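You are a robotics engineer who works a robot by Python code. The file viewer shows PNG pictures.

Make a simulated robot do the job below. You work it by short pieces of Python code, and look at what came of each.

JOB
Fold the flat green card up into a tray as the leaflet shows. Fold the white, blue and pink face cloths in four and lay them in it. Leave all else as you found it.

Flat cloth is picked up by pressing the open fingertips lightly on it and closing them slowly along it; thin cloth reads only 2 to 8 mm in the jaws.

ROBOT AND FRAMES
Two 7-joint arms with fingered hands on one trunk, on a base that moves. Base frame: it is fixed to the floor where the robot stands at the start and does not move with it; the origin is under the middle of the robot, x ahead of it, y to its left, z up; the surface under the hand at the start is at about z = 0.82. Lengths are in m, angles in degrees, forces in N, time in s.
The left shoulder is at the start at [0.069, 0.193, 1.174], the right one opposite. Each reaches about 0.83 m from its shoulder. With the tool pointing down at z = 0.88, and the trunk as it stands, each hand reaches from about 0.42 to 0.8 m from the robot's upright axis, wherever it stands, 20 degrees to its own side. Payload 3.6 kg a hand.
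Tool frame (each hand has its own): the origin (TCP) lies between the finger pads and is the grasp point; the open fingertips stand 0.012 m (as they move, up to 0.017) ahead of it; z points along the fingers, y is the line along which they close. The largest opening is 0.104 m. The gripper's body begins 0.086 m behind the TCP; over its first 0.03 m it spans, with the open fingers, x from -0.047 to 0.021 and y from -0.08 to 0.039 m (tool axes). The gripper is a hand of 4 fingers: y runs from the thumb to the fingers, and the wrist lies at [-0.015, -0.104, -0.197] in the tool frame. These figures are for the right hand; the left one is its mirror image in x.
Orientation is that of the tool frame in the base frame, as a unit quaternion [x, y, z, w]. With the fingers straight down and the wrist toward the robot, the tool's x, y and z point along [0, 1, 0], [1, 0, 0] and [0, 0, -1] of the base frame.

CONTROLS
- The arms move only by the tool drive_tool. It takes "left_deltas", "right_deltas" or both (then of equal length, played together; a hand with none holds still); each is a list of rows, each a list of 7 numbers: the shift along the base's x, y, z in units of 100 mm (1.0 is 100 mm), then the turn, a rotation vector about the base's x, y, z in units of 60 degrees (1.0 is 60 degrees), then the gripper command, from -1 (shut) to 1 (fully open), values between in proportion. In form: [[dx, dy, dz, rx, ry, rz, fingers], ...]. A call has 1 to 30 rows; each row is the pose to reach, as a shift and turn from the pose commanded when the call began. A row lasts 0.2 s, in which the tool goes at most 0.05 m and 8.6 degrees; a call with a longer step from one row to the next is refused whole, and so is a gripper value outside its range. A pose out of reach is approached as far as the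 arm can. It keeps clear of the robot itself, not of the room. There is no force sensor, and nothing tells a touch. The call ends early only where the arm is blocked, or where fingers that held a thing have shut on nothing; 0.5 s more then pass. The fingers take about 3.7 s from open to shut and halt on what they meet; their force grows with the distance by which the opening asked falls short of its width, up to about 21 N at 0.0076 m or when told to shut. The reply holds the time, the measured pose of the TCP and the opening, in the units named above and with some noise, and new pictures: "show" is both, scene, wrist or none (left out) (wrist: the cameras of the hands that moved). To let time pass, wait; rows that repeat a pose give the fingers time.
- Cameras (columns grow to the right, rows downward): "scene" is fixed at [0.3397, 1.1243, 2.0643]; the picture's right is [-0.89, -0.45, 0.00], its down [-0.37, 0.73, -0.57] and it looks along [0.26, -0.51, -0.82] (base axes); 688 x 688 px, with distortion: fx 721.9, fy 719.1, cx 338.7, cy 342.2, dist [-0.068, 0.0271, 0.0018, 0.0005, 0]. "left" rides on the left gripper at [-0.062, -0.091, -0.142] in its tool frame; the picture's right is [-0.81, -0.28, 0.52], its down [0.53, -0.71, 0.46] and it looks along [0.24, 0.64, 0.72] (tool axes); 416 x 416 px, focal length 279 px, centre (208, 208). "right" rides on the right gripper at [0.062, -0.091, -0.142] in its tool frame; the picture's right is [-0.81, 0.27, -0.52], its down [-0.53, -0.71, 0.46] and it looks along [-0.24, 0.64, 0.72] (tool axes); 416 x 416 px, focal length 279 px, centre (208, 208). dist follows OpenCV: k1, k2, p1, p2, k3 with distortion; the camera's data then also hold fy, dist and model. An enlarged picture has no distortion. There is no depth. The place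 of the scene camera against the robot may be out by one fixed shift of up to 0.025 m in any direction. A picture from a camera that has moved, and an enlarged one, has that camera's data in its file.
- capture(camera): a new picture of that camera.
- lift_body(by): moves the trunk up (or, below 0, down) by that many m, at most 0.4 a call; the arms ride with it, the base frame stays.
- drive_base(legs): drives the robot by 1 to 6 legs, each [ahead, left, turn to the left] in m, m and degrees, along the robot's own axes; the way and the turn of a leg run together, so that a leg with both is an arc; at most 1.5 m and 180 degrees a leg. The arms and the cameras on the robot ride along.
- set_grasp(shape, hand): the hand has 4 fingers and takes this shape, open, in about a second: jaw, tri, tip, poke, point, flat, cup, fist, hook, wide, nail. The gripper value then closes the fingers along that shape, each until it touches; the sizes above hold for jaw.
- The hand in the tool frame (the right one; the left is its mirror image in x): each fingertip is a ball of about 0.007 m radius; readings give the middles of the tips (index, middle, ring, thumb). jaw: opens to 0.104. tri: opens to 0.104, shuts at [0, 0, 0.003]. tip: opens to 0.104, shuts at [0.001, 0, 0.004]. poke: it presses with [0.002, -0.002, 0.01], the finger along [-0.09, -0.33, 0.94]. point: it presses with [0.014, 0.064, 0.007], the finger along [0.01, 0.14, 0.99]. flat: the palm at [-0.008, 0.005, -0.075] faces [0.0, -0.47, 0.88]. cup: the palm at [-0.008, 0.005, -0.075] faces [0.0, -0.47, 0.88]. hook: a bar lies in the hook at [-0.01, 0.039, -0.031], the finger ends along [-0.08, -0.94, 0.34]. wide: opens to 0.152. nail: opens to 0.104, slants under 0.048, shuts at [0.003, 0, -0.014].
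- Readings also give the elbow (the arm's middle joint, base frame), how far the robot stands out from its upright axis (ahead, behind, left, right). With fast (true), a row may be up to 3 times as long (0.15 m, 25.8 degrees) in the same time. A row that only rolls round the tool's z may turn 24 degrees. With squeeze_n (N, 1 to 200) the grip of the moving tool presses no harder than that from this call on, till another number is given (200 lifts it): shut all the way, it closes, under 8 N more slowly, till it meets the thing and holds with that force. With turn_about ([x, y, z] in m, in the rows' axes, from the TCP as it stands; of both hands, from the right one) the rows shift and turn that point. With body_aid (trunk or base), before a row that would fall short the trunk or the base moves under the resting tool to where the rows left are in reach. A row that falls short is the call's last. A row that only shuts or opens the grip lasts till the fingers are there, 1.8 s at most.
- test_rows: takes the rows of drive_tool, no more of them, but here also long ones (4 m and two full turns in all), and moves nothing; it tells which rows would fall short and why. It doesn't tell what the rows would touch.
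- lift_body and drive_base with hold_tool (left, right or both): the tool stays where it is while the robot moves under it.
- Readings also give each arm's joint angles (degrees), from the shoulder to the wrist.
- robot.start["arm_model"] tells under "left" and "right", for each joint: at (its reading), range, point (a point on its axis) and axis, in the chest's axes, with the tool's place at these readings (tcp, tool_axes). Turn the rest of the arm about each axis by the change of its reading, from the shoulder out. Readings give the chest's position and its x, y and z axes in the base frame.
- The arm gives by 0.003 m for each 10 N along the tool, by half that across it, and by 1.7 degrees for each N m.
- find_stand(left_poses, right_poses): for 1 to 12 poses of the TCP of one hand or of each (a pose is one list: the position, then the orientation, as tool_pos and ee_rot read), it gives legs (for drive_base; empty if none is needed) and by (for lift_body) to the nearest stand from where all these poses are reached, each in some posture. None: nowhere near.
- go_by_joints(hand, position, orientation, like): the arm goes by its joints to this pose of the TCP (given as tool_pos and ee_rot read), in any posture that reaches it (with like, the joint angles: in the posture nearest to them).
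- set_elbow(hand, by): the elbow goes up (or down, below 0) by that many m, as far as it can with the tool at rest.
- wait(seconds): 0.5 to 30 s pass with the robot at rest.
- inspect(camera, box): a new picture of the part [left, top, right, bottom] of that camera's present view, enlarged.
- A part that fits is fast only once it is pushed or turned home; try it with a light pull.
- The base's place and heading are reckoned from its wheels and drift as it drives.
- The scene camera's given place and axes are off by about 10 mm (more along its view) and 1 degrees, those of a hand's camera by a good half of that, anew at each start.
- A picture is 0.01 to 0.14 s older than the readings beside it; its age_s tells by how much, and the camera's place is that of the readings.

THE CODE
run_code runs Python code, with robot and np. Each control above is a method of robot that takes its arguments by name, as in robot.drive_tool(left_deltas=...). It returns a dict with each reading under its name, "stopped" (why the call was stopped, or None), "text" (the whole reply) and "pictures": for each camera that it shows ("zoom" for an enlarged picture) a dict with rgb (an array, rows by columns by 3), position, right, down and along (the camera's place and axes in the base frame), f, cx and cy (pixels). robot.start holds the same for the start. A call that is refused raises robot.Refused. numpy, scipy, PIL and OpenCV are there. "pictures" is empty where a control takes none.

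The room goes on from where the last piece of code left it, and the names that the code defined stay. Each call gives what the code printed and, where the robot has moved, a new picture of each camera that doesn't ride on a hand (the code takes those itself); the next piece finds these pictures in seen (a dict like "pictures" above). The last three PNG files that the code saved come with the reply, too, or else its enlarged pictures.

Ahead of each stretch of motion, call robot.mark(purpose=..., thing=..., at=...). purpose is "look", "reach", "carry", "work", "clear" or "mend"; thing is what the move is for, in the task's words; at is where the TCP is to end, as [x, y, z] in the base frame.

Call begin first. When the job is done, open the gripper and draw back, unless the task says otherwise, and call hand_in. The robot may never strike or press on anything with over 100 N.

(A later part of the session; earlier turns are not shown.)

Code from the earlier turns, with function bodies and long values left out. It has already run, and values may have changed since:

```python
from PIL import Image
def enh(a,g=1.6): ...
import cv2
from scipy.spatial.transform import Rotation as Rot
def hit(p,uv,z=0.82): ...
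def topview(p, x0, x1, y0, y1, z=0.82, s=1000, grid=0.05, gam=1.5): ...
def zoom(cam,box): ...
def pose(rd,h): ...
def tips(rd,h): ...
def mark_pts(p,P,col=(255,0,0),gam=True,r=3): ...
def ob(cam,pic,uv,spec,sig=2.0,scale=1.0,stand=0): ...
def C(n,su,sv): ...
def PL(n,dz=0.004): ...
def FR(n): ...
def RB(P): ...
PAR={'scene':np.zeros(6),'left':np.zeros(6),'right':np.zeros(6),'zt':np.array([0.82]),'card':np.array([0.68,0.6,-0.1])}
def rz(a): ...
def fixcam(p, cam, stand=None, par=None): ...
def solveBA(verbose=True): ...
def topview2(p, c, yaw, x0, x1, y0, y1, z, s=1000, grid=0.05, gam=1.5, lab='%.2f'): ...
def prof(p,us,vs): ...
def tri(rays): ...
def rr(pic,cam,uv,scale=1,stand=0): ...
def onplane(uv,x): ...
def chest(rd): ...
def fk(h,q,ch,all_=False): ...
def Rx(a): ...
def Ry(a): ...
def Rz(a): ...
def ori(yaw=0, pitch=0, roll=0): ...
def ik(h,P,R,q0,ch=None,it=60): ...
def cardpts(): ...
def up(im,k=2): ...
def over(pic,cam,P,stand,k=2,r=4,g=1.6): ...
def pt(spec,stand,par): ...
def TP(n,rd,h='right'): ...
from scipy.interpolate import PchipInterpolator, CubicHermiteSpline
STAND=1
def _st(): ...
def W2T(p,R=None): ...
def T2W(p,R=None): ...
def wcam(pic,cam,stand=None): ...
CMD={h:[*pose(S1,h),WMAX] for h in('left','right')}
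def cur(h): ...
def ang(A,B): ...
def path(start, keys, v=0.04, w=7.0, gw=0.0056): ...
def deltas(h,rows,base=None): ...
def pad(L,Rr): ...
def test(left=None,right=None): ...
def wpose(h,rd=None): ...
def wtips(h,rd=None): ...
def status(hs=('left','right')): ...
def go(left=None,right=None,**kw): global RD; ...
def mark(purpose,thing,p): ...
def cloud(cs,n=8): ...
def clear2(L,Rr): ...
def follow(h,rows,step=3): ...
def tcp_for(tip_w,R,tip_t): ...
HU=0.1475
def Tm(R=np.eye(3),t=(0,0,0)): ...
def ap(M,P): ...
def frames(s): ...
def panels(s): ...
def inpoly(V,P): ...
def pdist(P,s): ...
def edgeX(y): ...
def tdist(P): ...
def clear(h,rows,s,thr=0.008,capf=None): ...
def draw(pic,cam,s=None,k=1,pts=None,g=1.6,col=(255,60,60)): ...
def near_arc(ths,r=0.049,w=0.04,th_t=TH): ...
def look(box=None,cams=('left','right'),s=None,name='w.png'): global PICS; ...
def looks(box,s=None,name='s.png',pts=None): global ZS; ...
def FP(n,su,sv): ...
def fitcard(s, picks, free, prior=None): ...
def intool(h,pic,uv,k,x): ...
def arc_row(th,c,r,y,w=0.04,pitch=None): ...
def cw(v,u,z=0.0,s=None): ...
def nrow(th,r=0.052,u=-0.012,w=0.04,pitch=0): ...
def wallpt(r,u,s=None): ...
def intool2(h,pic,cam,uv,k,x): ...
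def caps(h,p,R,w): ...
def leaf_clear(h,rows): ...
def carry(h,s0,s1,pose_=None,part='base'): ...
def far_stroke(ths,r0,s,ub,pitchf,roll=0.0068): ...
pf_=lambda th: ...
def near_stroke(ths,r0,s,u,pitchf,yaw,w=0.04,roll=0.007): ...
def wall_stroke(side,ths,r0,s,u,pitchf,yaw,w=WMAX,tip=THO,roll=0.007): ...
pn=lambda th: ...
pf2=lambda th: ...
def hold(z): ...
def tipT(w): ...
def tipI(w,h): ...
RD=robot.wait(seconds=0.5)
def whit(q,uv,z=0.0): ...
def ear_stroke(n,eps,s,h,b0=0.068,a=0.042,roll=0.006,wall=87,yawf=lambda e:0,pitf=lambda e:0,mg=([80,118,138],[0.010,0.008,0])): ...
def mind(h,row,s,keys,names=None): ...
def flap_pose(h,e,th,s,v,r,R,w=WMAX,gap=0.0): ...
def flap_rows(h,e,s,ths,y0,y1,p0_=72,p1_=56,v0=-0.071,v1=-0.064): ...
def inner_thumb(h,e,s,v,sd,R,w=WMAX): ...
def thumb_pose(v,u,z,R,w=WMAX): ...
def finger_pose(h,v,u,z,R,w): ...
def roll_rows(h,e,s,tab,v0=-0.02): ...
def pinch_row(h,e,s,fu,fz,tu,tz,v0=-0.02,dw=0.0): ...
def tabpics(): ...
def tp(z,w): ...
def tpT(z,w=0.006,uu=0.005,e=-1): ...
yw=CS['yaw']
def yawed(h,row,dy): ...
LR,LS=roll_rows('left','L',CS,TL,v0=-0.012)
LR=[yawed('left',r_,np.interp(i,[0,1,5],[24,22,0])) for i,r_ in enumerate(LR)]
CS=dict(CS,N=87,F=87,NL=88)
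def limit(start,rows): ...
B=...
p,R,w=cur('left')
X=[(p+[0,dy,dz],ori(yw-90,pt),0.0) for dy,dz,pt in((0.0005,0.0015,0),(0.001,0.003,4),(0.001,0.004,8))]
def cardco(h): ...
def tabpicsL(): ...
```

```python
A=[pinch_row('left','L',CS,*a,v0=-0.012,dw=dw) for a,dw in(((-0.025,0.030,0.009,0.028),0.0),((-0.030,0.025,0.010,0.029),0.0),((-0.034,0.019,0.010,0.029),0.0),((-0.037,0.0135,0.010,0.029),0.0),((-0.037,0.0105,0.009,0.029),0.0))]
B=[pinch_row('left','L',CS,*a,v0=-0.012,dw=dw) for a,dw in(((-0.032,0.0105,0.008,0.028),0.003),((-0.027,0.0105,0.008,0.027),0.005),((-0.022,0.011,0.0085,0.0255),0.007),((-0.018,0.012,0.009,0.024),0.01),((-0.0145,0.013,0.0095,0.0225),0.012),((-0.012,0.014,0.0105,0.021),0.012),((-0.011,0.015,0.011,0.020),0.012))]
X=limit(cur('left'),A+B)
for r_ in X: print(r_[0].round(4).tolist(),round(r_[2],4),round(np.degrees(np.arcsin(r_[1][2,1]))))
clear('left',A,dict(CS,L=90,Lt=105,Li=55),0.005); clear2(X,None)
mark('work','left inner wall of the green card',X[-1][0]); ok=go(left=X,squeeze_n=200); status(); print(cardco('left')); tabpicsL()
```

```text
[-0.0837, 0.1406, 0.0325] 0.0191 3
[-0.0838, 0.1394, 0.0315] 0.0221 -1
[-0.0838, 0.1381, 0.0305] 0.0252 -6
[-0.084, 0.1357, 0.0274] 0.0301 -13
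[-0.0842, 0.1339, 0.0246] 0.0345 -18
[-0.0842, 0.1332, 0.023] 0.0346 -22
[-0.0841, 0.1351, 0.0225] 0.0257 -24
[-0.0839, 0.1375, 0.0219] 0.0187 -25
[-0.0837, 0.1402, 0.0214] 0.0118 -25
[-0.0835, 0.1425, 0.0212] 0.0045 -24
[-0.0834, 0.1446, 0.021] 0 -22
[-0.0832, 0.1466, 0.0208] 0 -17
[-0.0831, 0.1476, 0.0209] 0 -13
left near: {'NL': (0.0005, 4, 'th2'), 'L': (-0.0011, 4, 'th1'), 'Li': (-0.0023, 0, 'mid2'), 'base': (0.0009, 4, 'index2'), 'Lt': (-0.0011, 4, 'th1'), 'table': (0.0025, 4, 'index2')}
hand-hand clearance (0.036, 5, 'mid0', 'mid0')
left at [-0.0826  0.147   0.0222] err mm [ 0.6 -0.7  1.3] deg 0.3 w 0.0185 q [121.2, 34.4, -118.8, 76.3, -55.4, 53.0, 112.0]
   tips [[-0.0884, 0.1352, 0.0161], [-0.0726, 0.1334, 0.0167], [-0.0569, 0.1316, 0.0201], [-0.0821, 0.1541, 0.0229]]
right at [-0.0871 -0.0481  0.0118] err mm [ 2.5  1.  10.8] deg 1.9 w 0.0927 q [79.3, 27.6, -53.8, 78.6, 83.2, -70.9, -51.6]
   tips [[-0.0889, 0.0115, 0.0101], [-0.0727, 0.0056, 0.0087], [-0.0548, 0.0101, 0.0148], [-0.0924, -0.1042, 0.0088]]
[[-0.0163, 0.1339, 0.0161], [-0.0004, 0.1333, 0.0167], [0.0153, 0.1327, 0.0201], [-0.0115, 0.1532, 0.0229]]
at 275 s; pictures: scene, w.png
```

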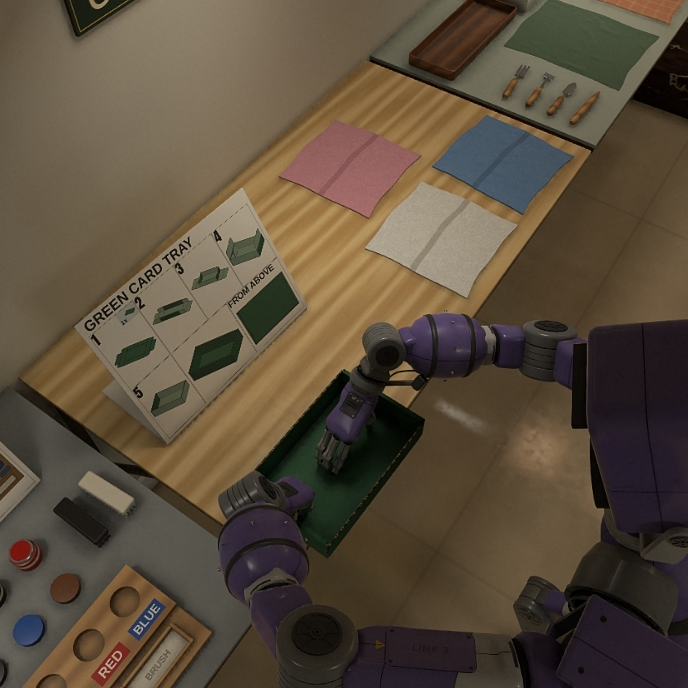

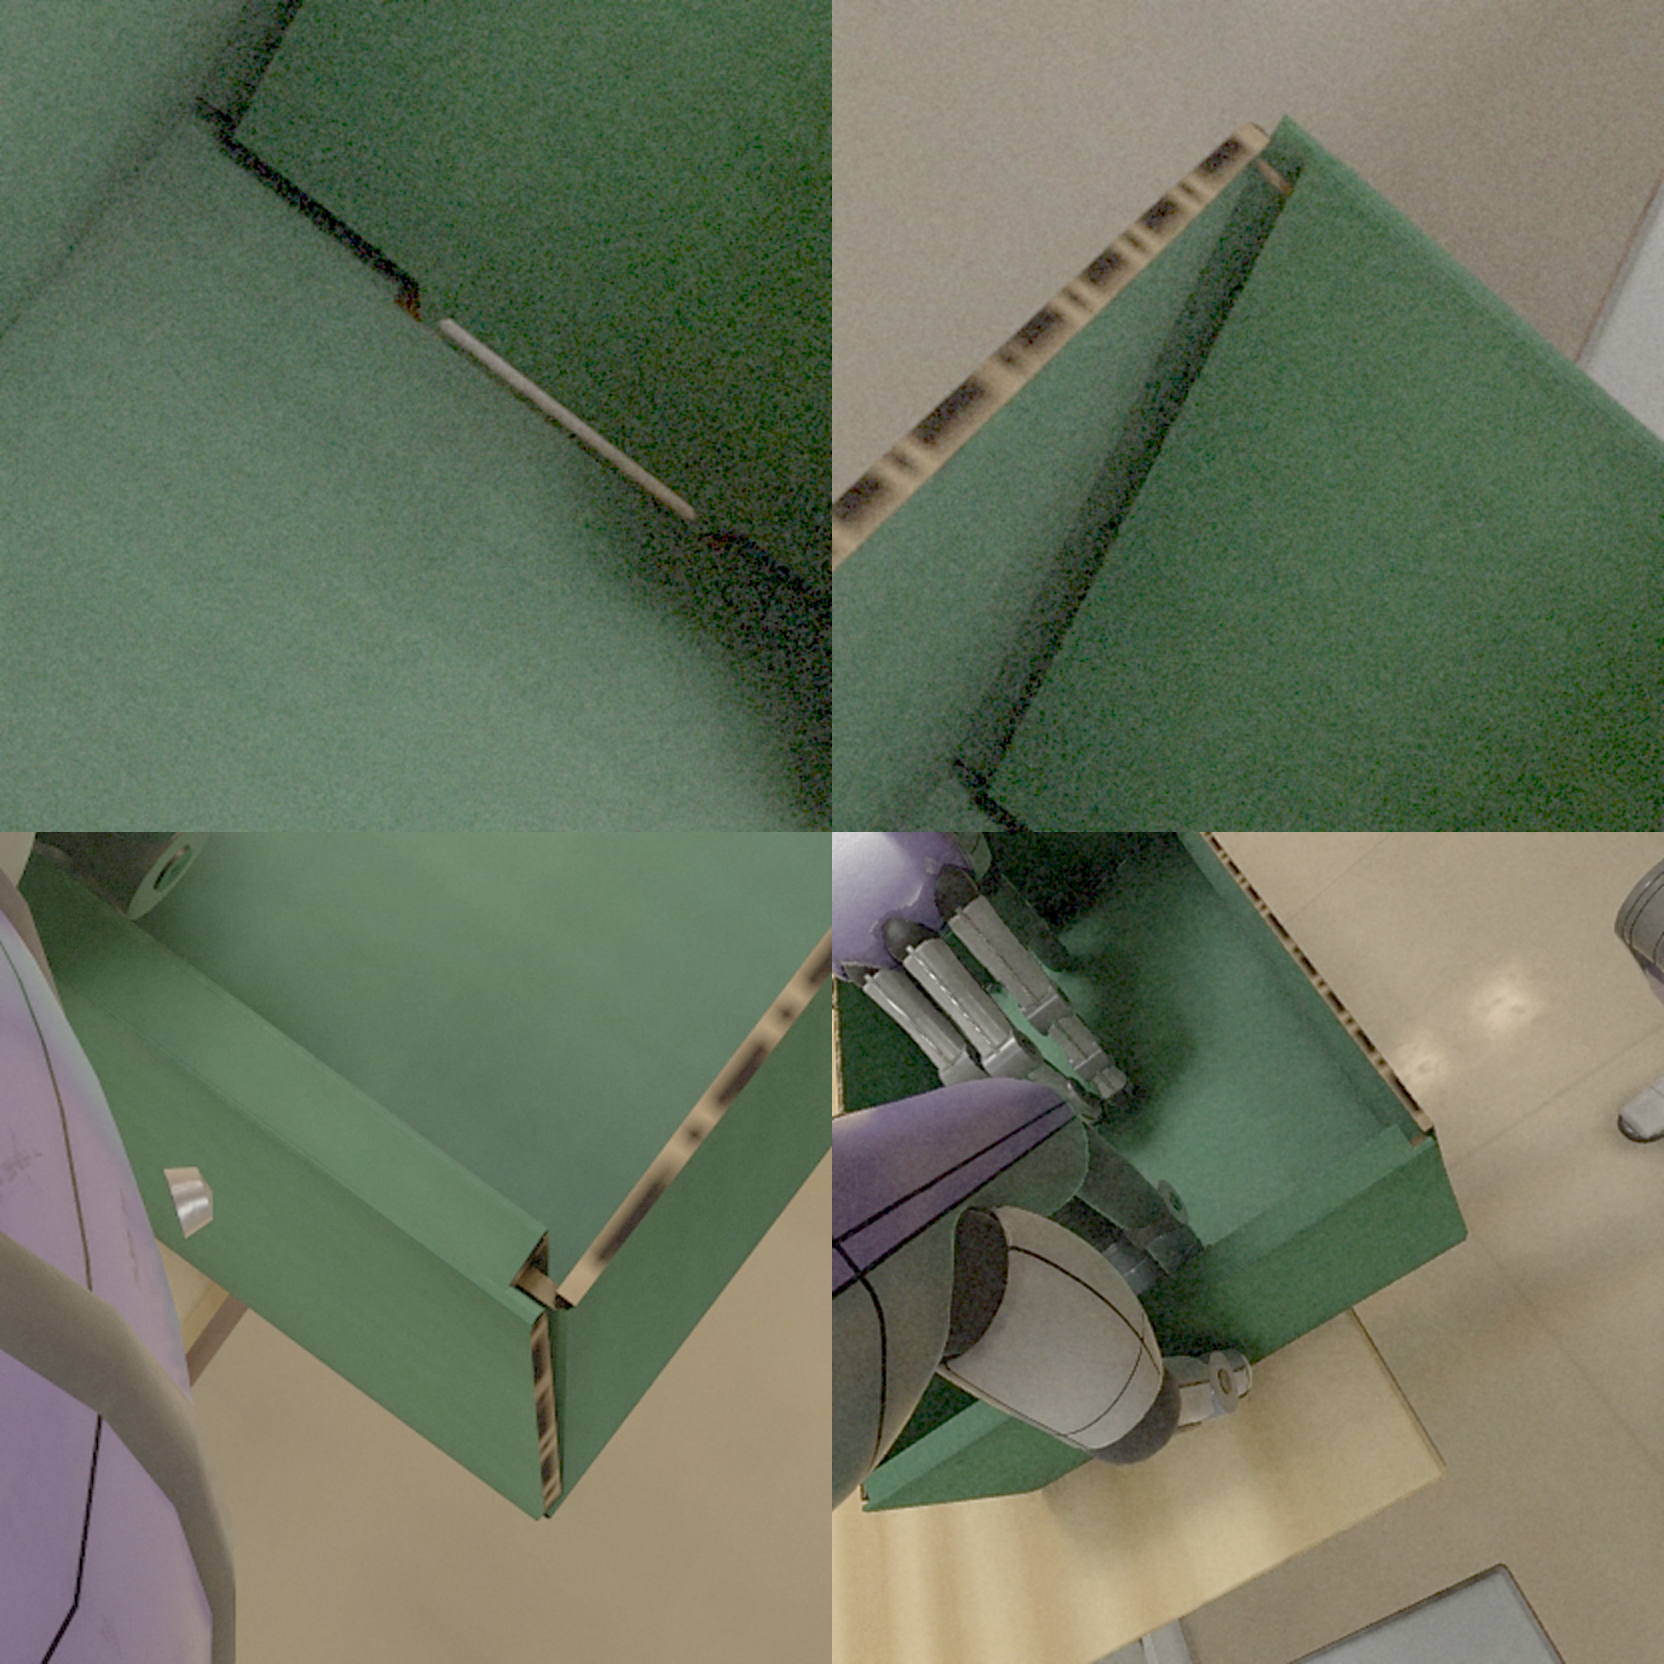

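```python
p,R,w=cur('left'); p0=p+[0,-0.002,0]
D=[(p0+[0,0,dz],ori(yw-90,pt),0.0) for dz,pt in((-0.002,-16),(-0.004,-19),(-0.006,-22))]
mark('work','left inner wall of the green card',D[-1][0]); ok=go(left=D); status(); print(cardco('left')); tabpicsL()
CS=dict(CS,L=90,Lt=90,Li=90,NL=90,FL=90); looks([230,350,450,570],CS)
```

```text
left at [-0.0824  0.1436  0.0211] err mm [ 0.7 -2.1  6.2] deg 0.9 w 0.0125 q [124.6, 29.4, -123.8, 77.5, -61.2, 52.7, 120.6]
   tips [[-0.0903, 0.1358, 0.0147], [-0.0724, 0.1323, 0.0155], [-0.0556, 0.1332, 0.0202], [-0.0815, 0.1532, 0.0226]]
right at [-0.0873 -0.0495  0.0115] err mm [ 2.4 -0.4 10.5] deg 1.3 w 0.0934 q [79.5, 27.5, -54.0, 78.5, 82.8, -71.1, -51.3]
   tips [[-0.0889, 0.0101, 0.0092], [-0.0721, 0.0101, 0.0086], [-0.0548, 0.0086, 0.0139], [-0.0917, -0.105, 0.0081]]
[[-0.0182, 0.1343, 0.0147], [-0.0001, 0.1322, 0.0155], [0.0165, 0.1343, 0.0202], [-0.0108, 0.1524, 0.0226]]
at 278 s; pictures: scene, w.png, s.png
```

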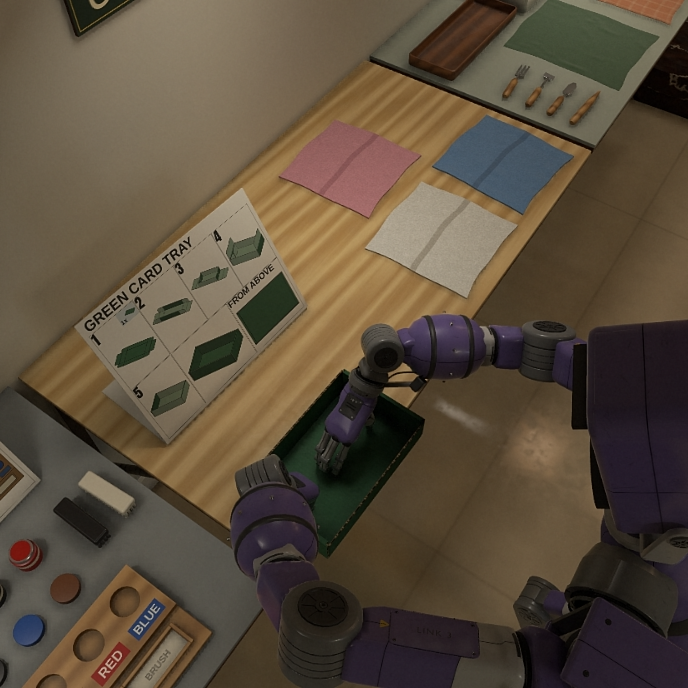

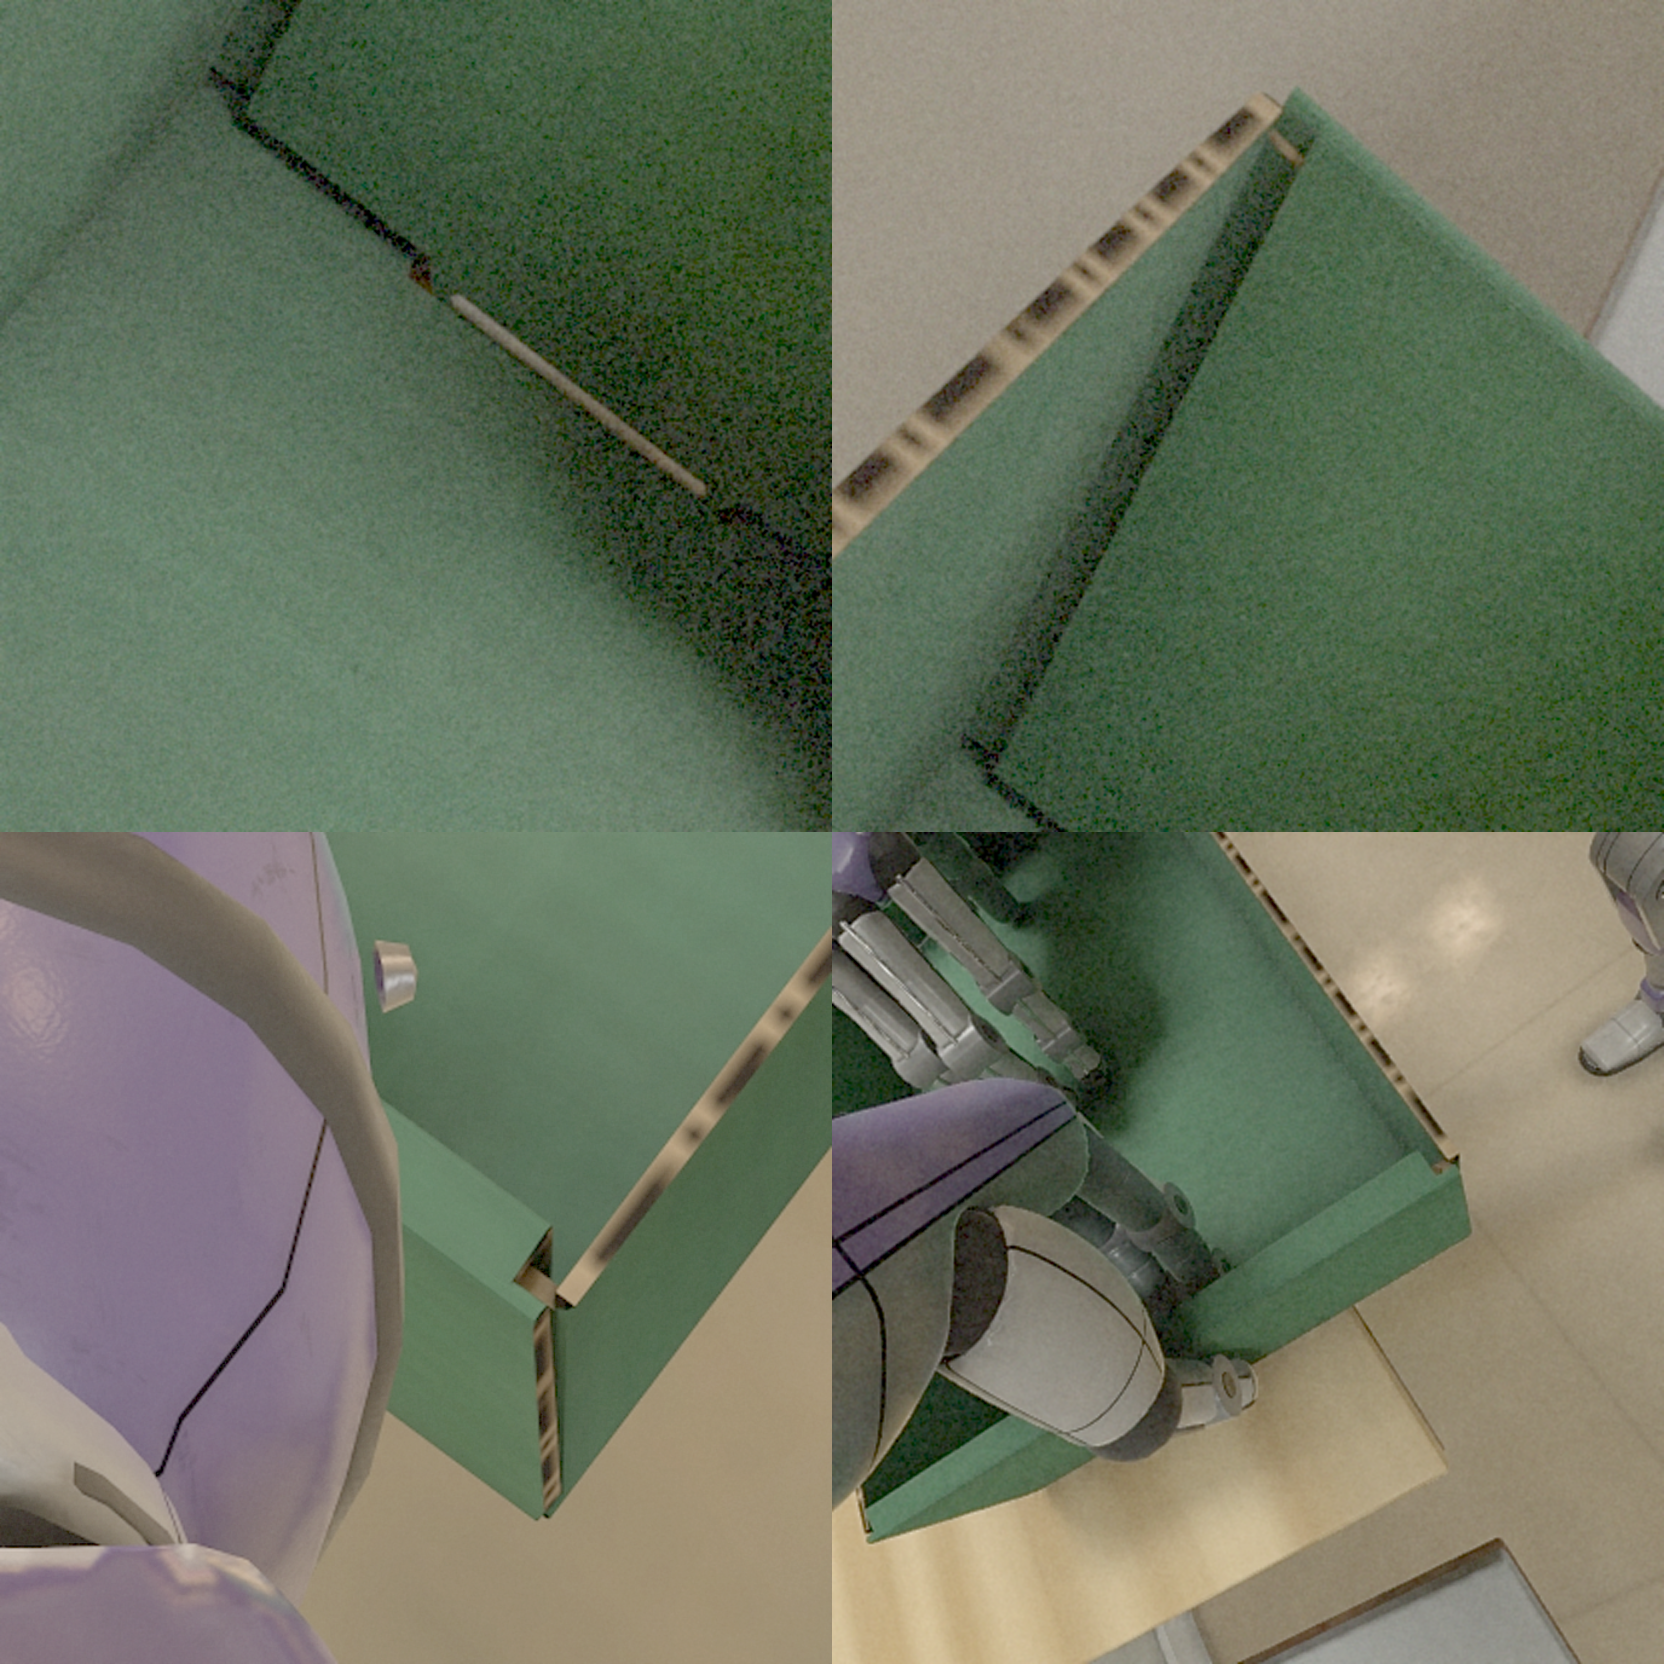

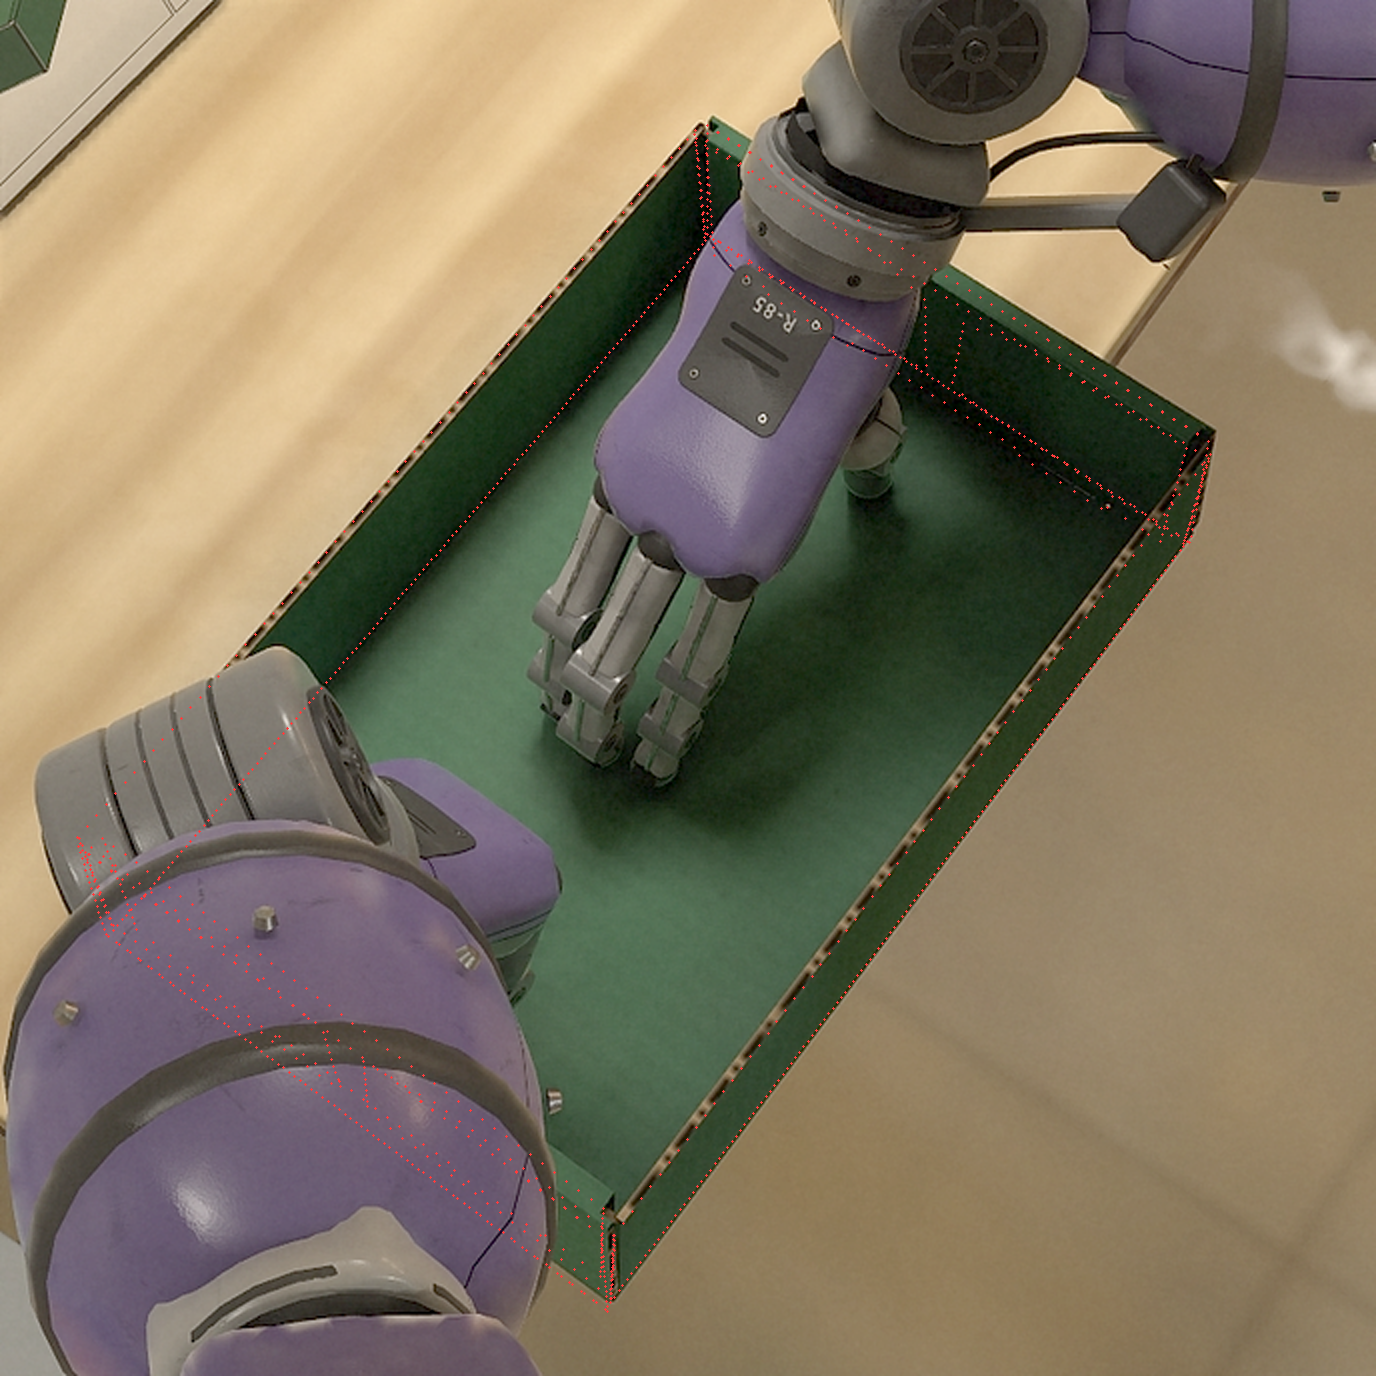

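```python
zs=[zoom('scene',b) for b in([355,160,525,330],[425,85,585,245],[270,90,430,250])]
z4=zoom('scene',[440,215,525,300])
Image.fromarray(np.vstack([np.hstack([cv2.resize(enh(z['rgb'],1.3),(800,800),interpolation=cv2.INTER_CUBIC) for z in zz]) for zz in(zs[:2],[zs[2],z4])])).save('c.png')
```

```text
at 280 s; pictures: c.png
```

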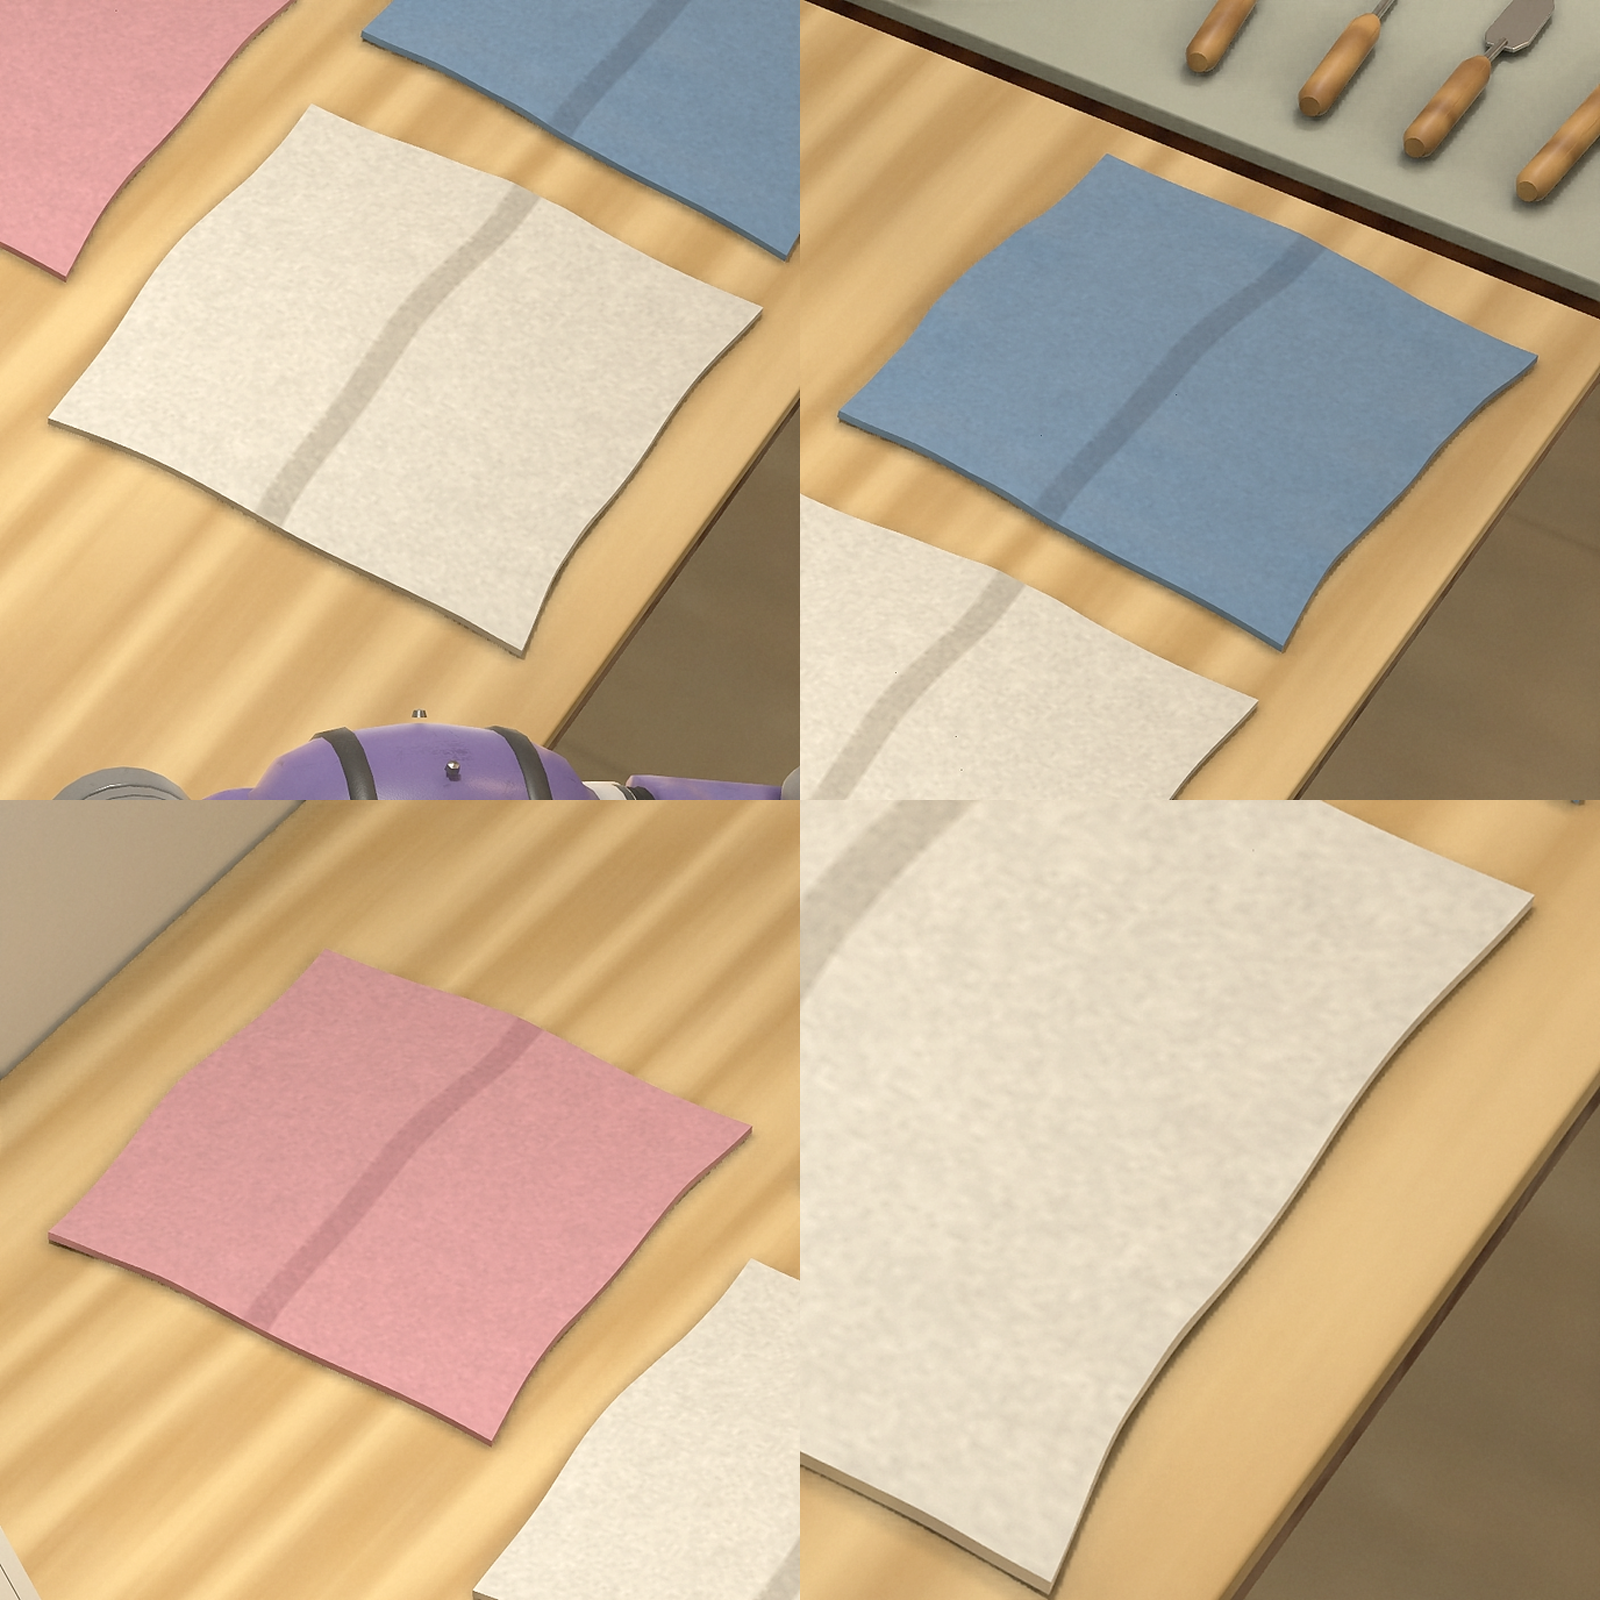

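```python
CS=dict(CS,y=-0.0022,N=87.5,F=87); yw=CS['yaw']
pr,Rr_,wr=cur('right'); G=cw(-0.008,-(HU-0.003),0.042); RG=ori(yw+90,0)
Rp=path(cur('right'),[(pr+[0,0,0.022],Rr_,0.098,0.012),(cw(-0.005,-0.062,0.078),RG,0.078),(cw(-0.007,-0.125,0.092),RG,0.058),(G+[0,0,0.03],RG,0.04),(G,RG,0.024,0.015),(G,RG,0.008),(G,RG,0.0)])
pl,Rl,wl=cur('left'); LG=(np.array([pl[0],0.1432,0.0215]),Rl,0.0)
print(len(Rp),[round(r_[2],3) for r_ in Rp]); clear('right',Rp[2:-3],CS,0.006); clear2(None,Rp)
CT=dict(CS,x=0.0,y=-0.25,yaw=-2.0)
def tray_path(keys,poses,n):
    K=np.array([[k['x'],k['y'],k['z'],k['yaw']] for k in keys]); d=np.r_[0,np.cumsum(np.linalg.norm(np.diff(K[:,:3],axis=0),axis=1)**0.6)]
    f=PchipInterpolator(d/d[-1],K); tt=np.linspace(0,1,n+1)[1:]; out={h:[] for h in poses}
    for x,y,z,a in f(tt):
        for h,ps in poses.items(): out[h].append(carry(h,keys[0],dict(keys[0],x=x,y=y,z=z,yaw=a),ps))
    return out
TPa=tray_path([CS,dict(CS,x=-0.078,y=-0.01,z=0.018),dict(CT,x=-0.004,y=-0.24,z=0.018),dict(CT,z=0.0)],{'left':LG,'right':Rp[-1]},14)
print([round(float(np.linalg.norm(a[0]-b[0])),3) for a,b in zip(TPa['left'],TPa['left'][1:])])
test(left=[LG]*len(Rp)+TPa['left'],right=Rp+TPa['right']); follow('left',TPa['left'],4); leaf_clear('right',TPa['right']); leaf_clear('left',TPa['left'])
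```

```text
20 [0.101, 0.098, 0.093, 0.087, 0.081, 0.076, 0.07, 0.065, 0.06, 0.054, 0.049, 0.043, 0.038, 0.032, 0.027, 0.022, 0.016, 0.011, 0.005, 0.0]
right near: {'R': (0.004, 14, 'th2'), 'Ri': (0.0046, 14, 'mid2')}
hand-hand clearance (0.049, 2, 'palm2', 'mid0')
[0.009, 0.01, 0.02, 0.027, 0.031, 0.034, 0.034, 0.031, 0.027, 0.019, 0.01, 0.009, 0.011]
test 34 rows: left hand would fall short: row 27, 28, 29, 30 (row 27: the arm is stretched; short by 0.032 m and 0.0 degrees; the last pose is in reach with the trunk moved by -0.2 m; with body_aid the robot looks for a place from which the rows are in reach)
right hand would fall short: row 27, 28, 29, 30 (row 27: the arm is stretched; short by 0.038 m and 0.0 degrees; no clear posture reaches the last pose from here; it does with the base 0.071 m ahead and -0.071 to the left; it does with the tool turned by [-24.0, -18.0, 0.0] degrees about the base axes; with body_aid the robot looks for a place from which the rows are in reach)
left fingertips at the last pose, as now bent (base frame): [[0.682, 0.518, 0.836], [0.698, 0.515, 0.836], [0.714, 0.512, 0.84], [0.69, 0.536, 0.844]]
right fingertips at the last pose, as now bent (base frame): [[0.655, 0.297, 0.86], [0.672, 0.295, 0.859], [0.689, 0.294, 0.863], [0.644, 0.183, 0.861]]
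   0 [ 119.   32. -111.   77.  -71.   61.  125.] 0.0 36
   4 [109.  23. -94.  68. -83.  71. 129.] 0.0 43
   8 [108.  -7. -89.  28. -84.  74. 121.] 0.0 16
   12 [106. -15. -87.  19. -86.  74. 121.] 0.042 8
   13 [105. -15. -87.  19. -87.  73. 121.] 0.047 8
leaflet clearance 0.135
leaflet clearance 0.144
at 282 s; pictures: scene
```

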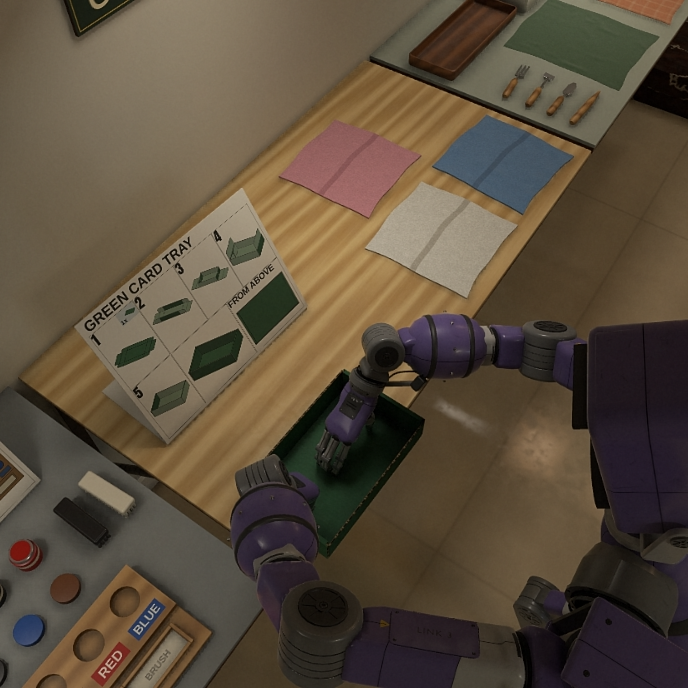

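```python
mark('reach','green card tray',G)
Lh=path(cur('left'),[(*LG,0.003)])
ok=go(left=Lh,right=Rp,squeeze_n=10); status()
if ok:
    up_=np.array([0,0,0.035]); mark('carry','green card tray',G+[0.09,-0.25,0])
    ok=go(left=path(cur('left'),[(LG[0]+up_,LG[1],0.0,0.012)]),right=path(cur('right'),[(G+up_,RG,0.0,0.012)])); status(); look(s=dict(CS,z=0.036))
print(RD['stands out'],RD['robot x, y, heading'])
```

```text
left at [-0.0813  0.1427  0.0218] err mm [ 1.8 -0.5  0.3] deg 0.6 w 0.0129 q [124.9, 29.2, -123.7, 77.6, -61.2, 53.1, 120.9]
   tips [[-0.0879, 0.1342, 0.015], [-0.0706, 0.1309, 0.0152], [-0.0546, 0.1306, 0.0185], [-0.0799, 0.1542, 0.0242]]
right at [-0.1002 -0.147   0.0414] err mm [ 0.3 -1.3 -0.6] deg 0.2 w 0.0102 q [78.5, 40.2, -48.7, 84.5, 89.9, -77.8, -55.8]
   tips [[-0.1037, -0.138, 0.0383], [-0.088, -0.1372, 0.0386], [-0.0712, -0.1396, 0.0401], [-0.0995, -0.1587, 0.0394]]
left at [-0.0826  0.1431  0.0564] err mm [ 0.6 -0.1 -0.1] deg 0.7 w 0.0129 q [128.9, 30.6, -122.9, 80.2, -60.5, 56.1, 122.3]
   tips [[-0.0891, 0.1347, 0.0496], [-0.0718, 0.1313, 0.0498], [-0.0558, 0.1311, 0.0532], [-0.0812, 0.1547, 0.0588]]
right at [-0.1002 -0.1468  0.076 ] err mm [ 0.4 -1.1 -1. ] deg 0.2 w 0.0102 q [81.4, 40.8, -47.4, 86.6, 91.1, -81.0, -52.6]
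   tips [[-0.1036, -0.1378, 0.0729], [-0.0879, -0.1369, 0.0732], [-0.0719, -0.1392, 0.0749], [-0.0994, -0.1585, 0.074]]
[0.61, 0.26, 0.41, 0.46] [0.0832, 0.6925, -6.1]
at 290 s; pictures: scene, w.png
```

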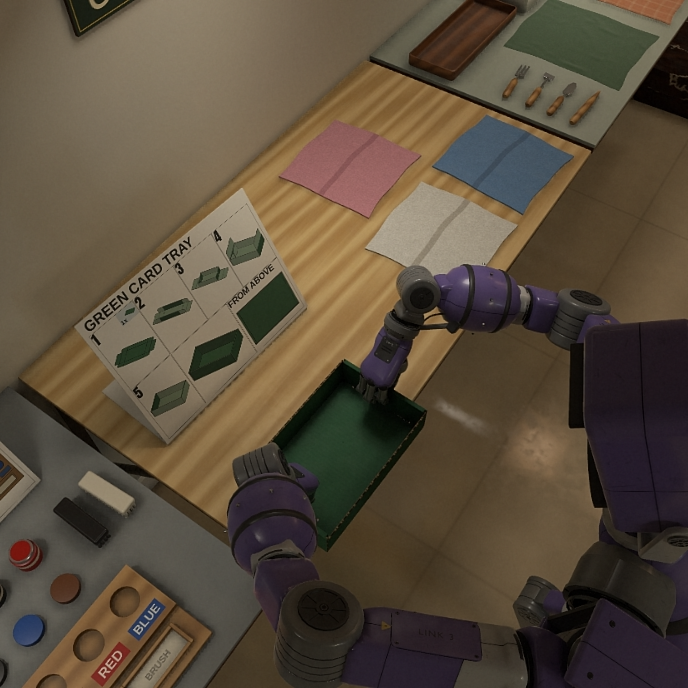

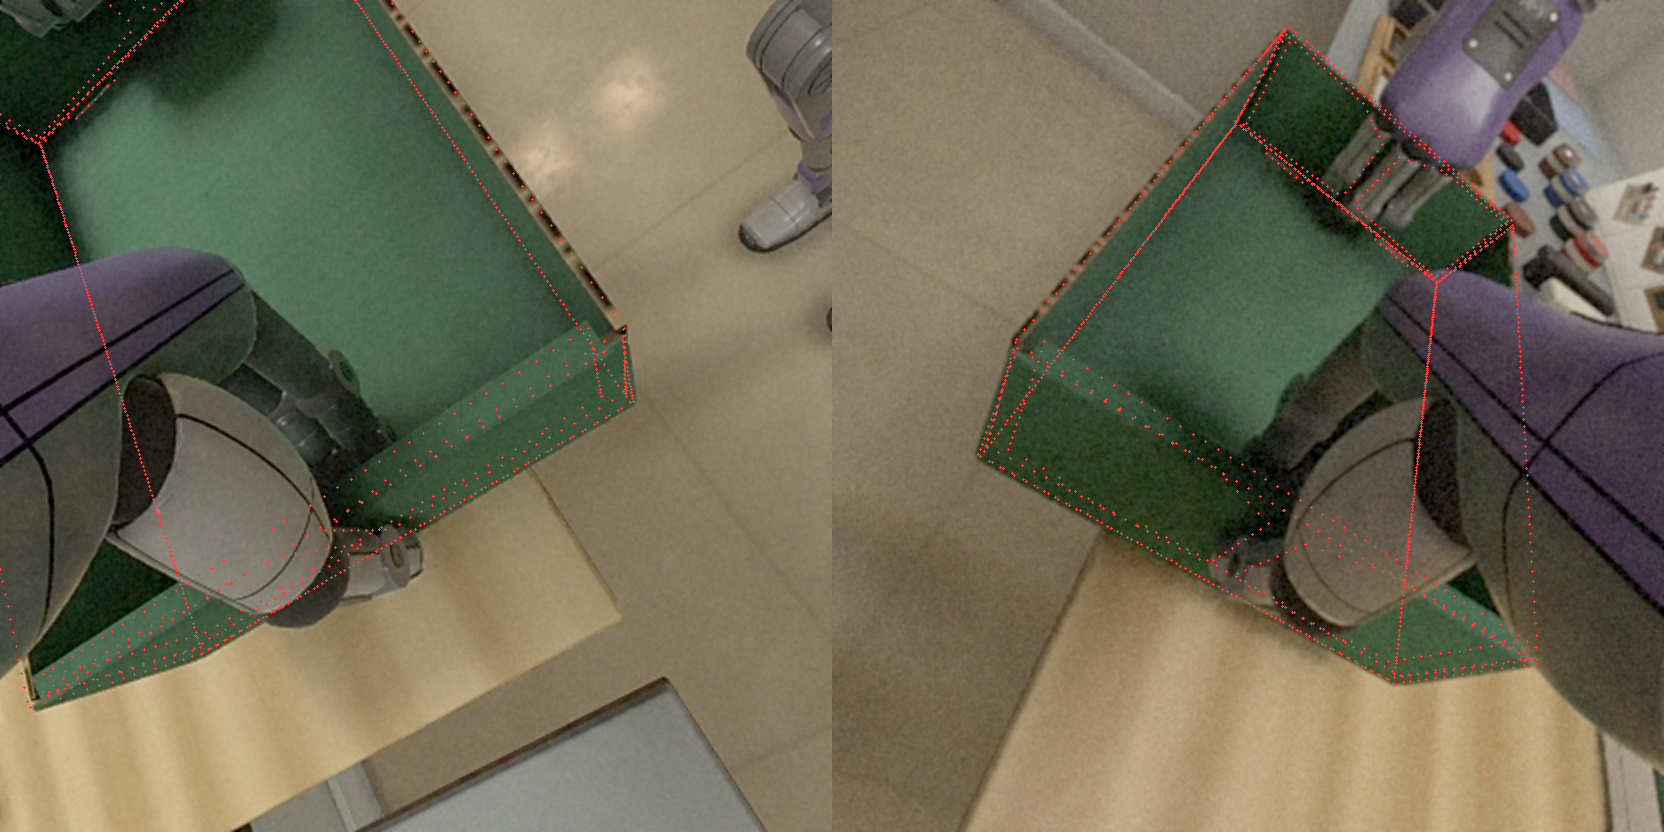

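```python
def drive(legs,**kw):
    global RD,STAND
    a=np.array(RD['robot x, y, heading']); old={h:pose(RD,h) for h in('left','right')}
    RD=robot.drive_base(legs=legs,**kw); b=np.array(RD['robot x, y, heading'])
    print('stopped:',RD['stopped'],'pose',a,'->',b)
    Rr=rz(np.radians(b[2]-a[2]))
    for h in('left','right'):
        CMD[h]=[Rr@(CMD[h][0]-[a[0],a[1],0])+[b[0],b[1],0],Rr@CMD[h][1],CMD[h][2]]
    PAR['st%d'%(STAND+1)]=PAR['st%d'%STAND].copy(); STAND+=1
    print([l for l in RD['text'].split('\n') if ':' not in l or l.split(':')[0] not in RD])
drive([[0.09,-0.25,0]]); status()
CT=dict(CS,x=CS['x']+0.089,y=CS['y']-0.25,z=0.036); look(s=CT); looks([250,220,490,460],CT)
```

```text
stopped: None pose [ 0.0832  0.6925 -6.1   ] -> [ 0.1415  0.4383 -6.3   ]
[]
left at [ 0.0058 -0.1085  0.0565] err mm [ 4.4 -2.9  0. ] deg 0.7 w 0.0119 q [128.9, 30.6, -122.9, 80.3, -60.5, 56.1, 122.2]
   tips [[-0.0009, -0.1183, 0.0491], [0.0165, -0.1204, 0.0499], [0.032, -0.1195, 0.0531], [0.0072, -0.097, 0.0589]]
right at [-0.0132 -0.3983  0.0763] err mm [ 3.8 -3.9 -0.7] deg 0.1 w 0.0102 q [81.4, 40.8, -47.4, 86.6, 91.1, -81.0, -52.6]
   tips [[-0.0167, -0.3893, 0.0732], [-0.001, -0.3885, 0.0735], [0.0151, -0.3909, 0.0752], [-0.0126, -0.41, 0.0743]]
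at 293 s; pictures: scene, w.png, s.png
```

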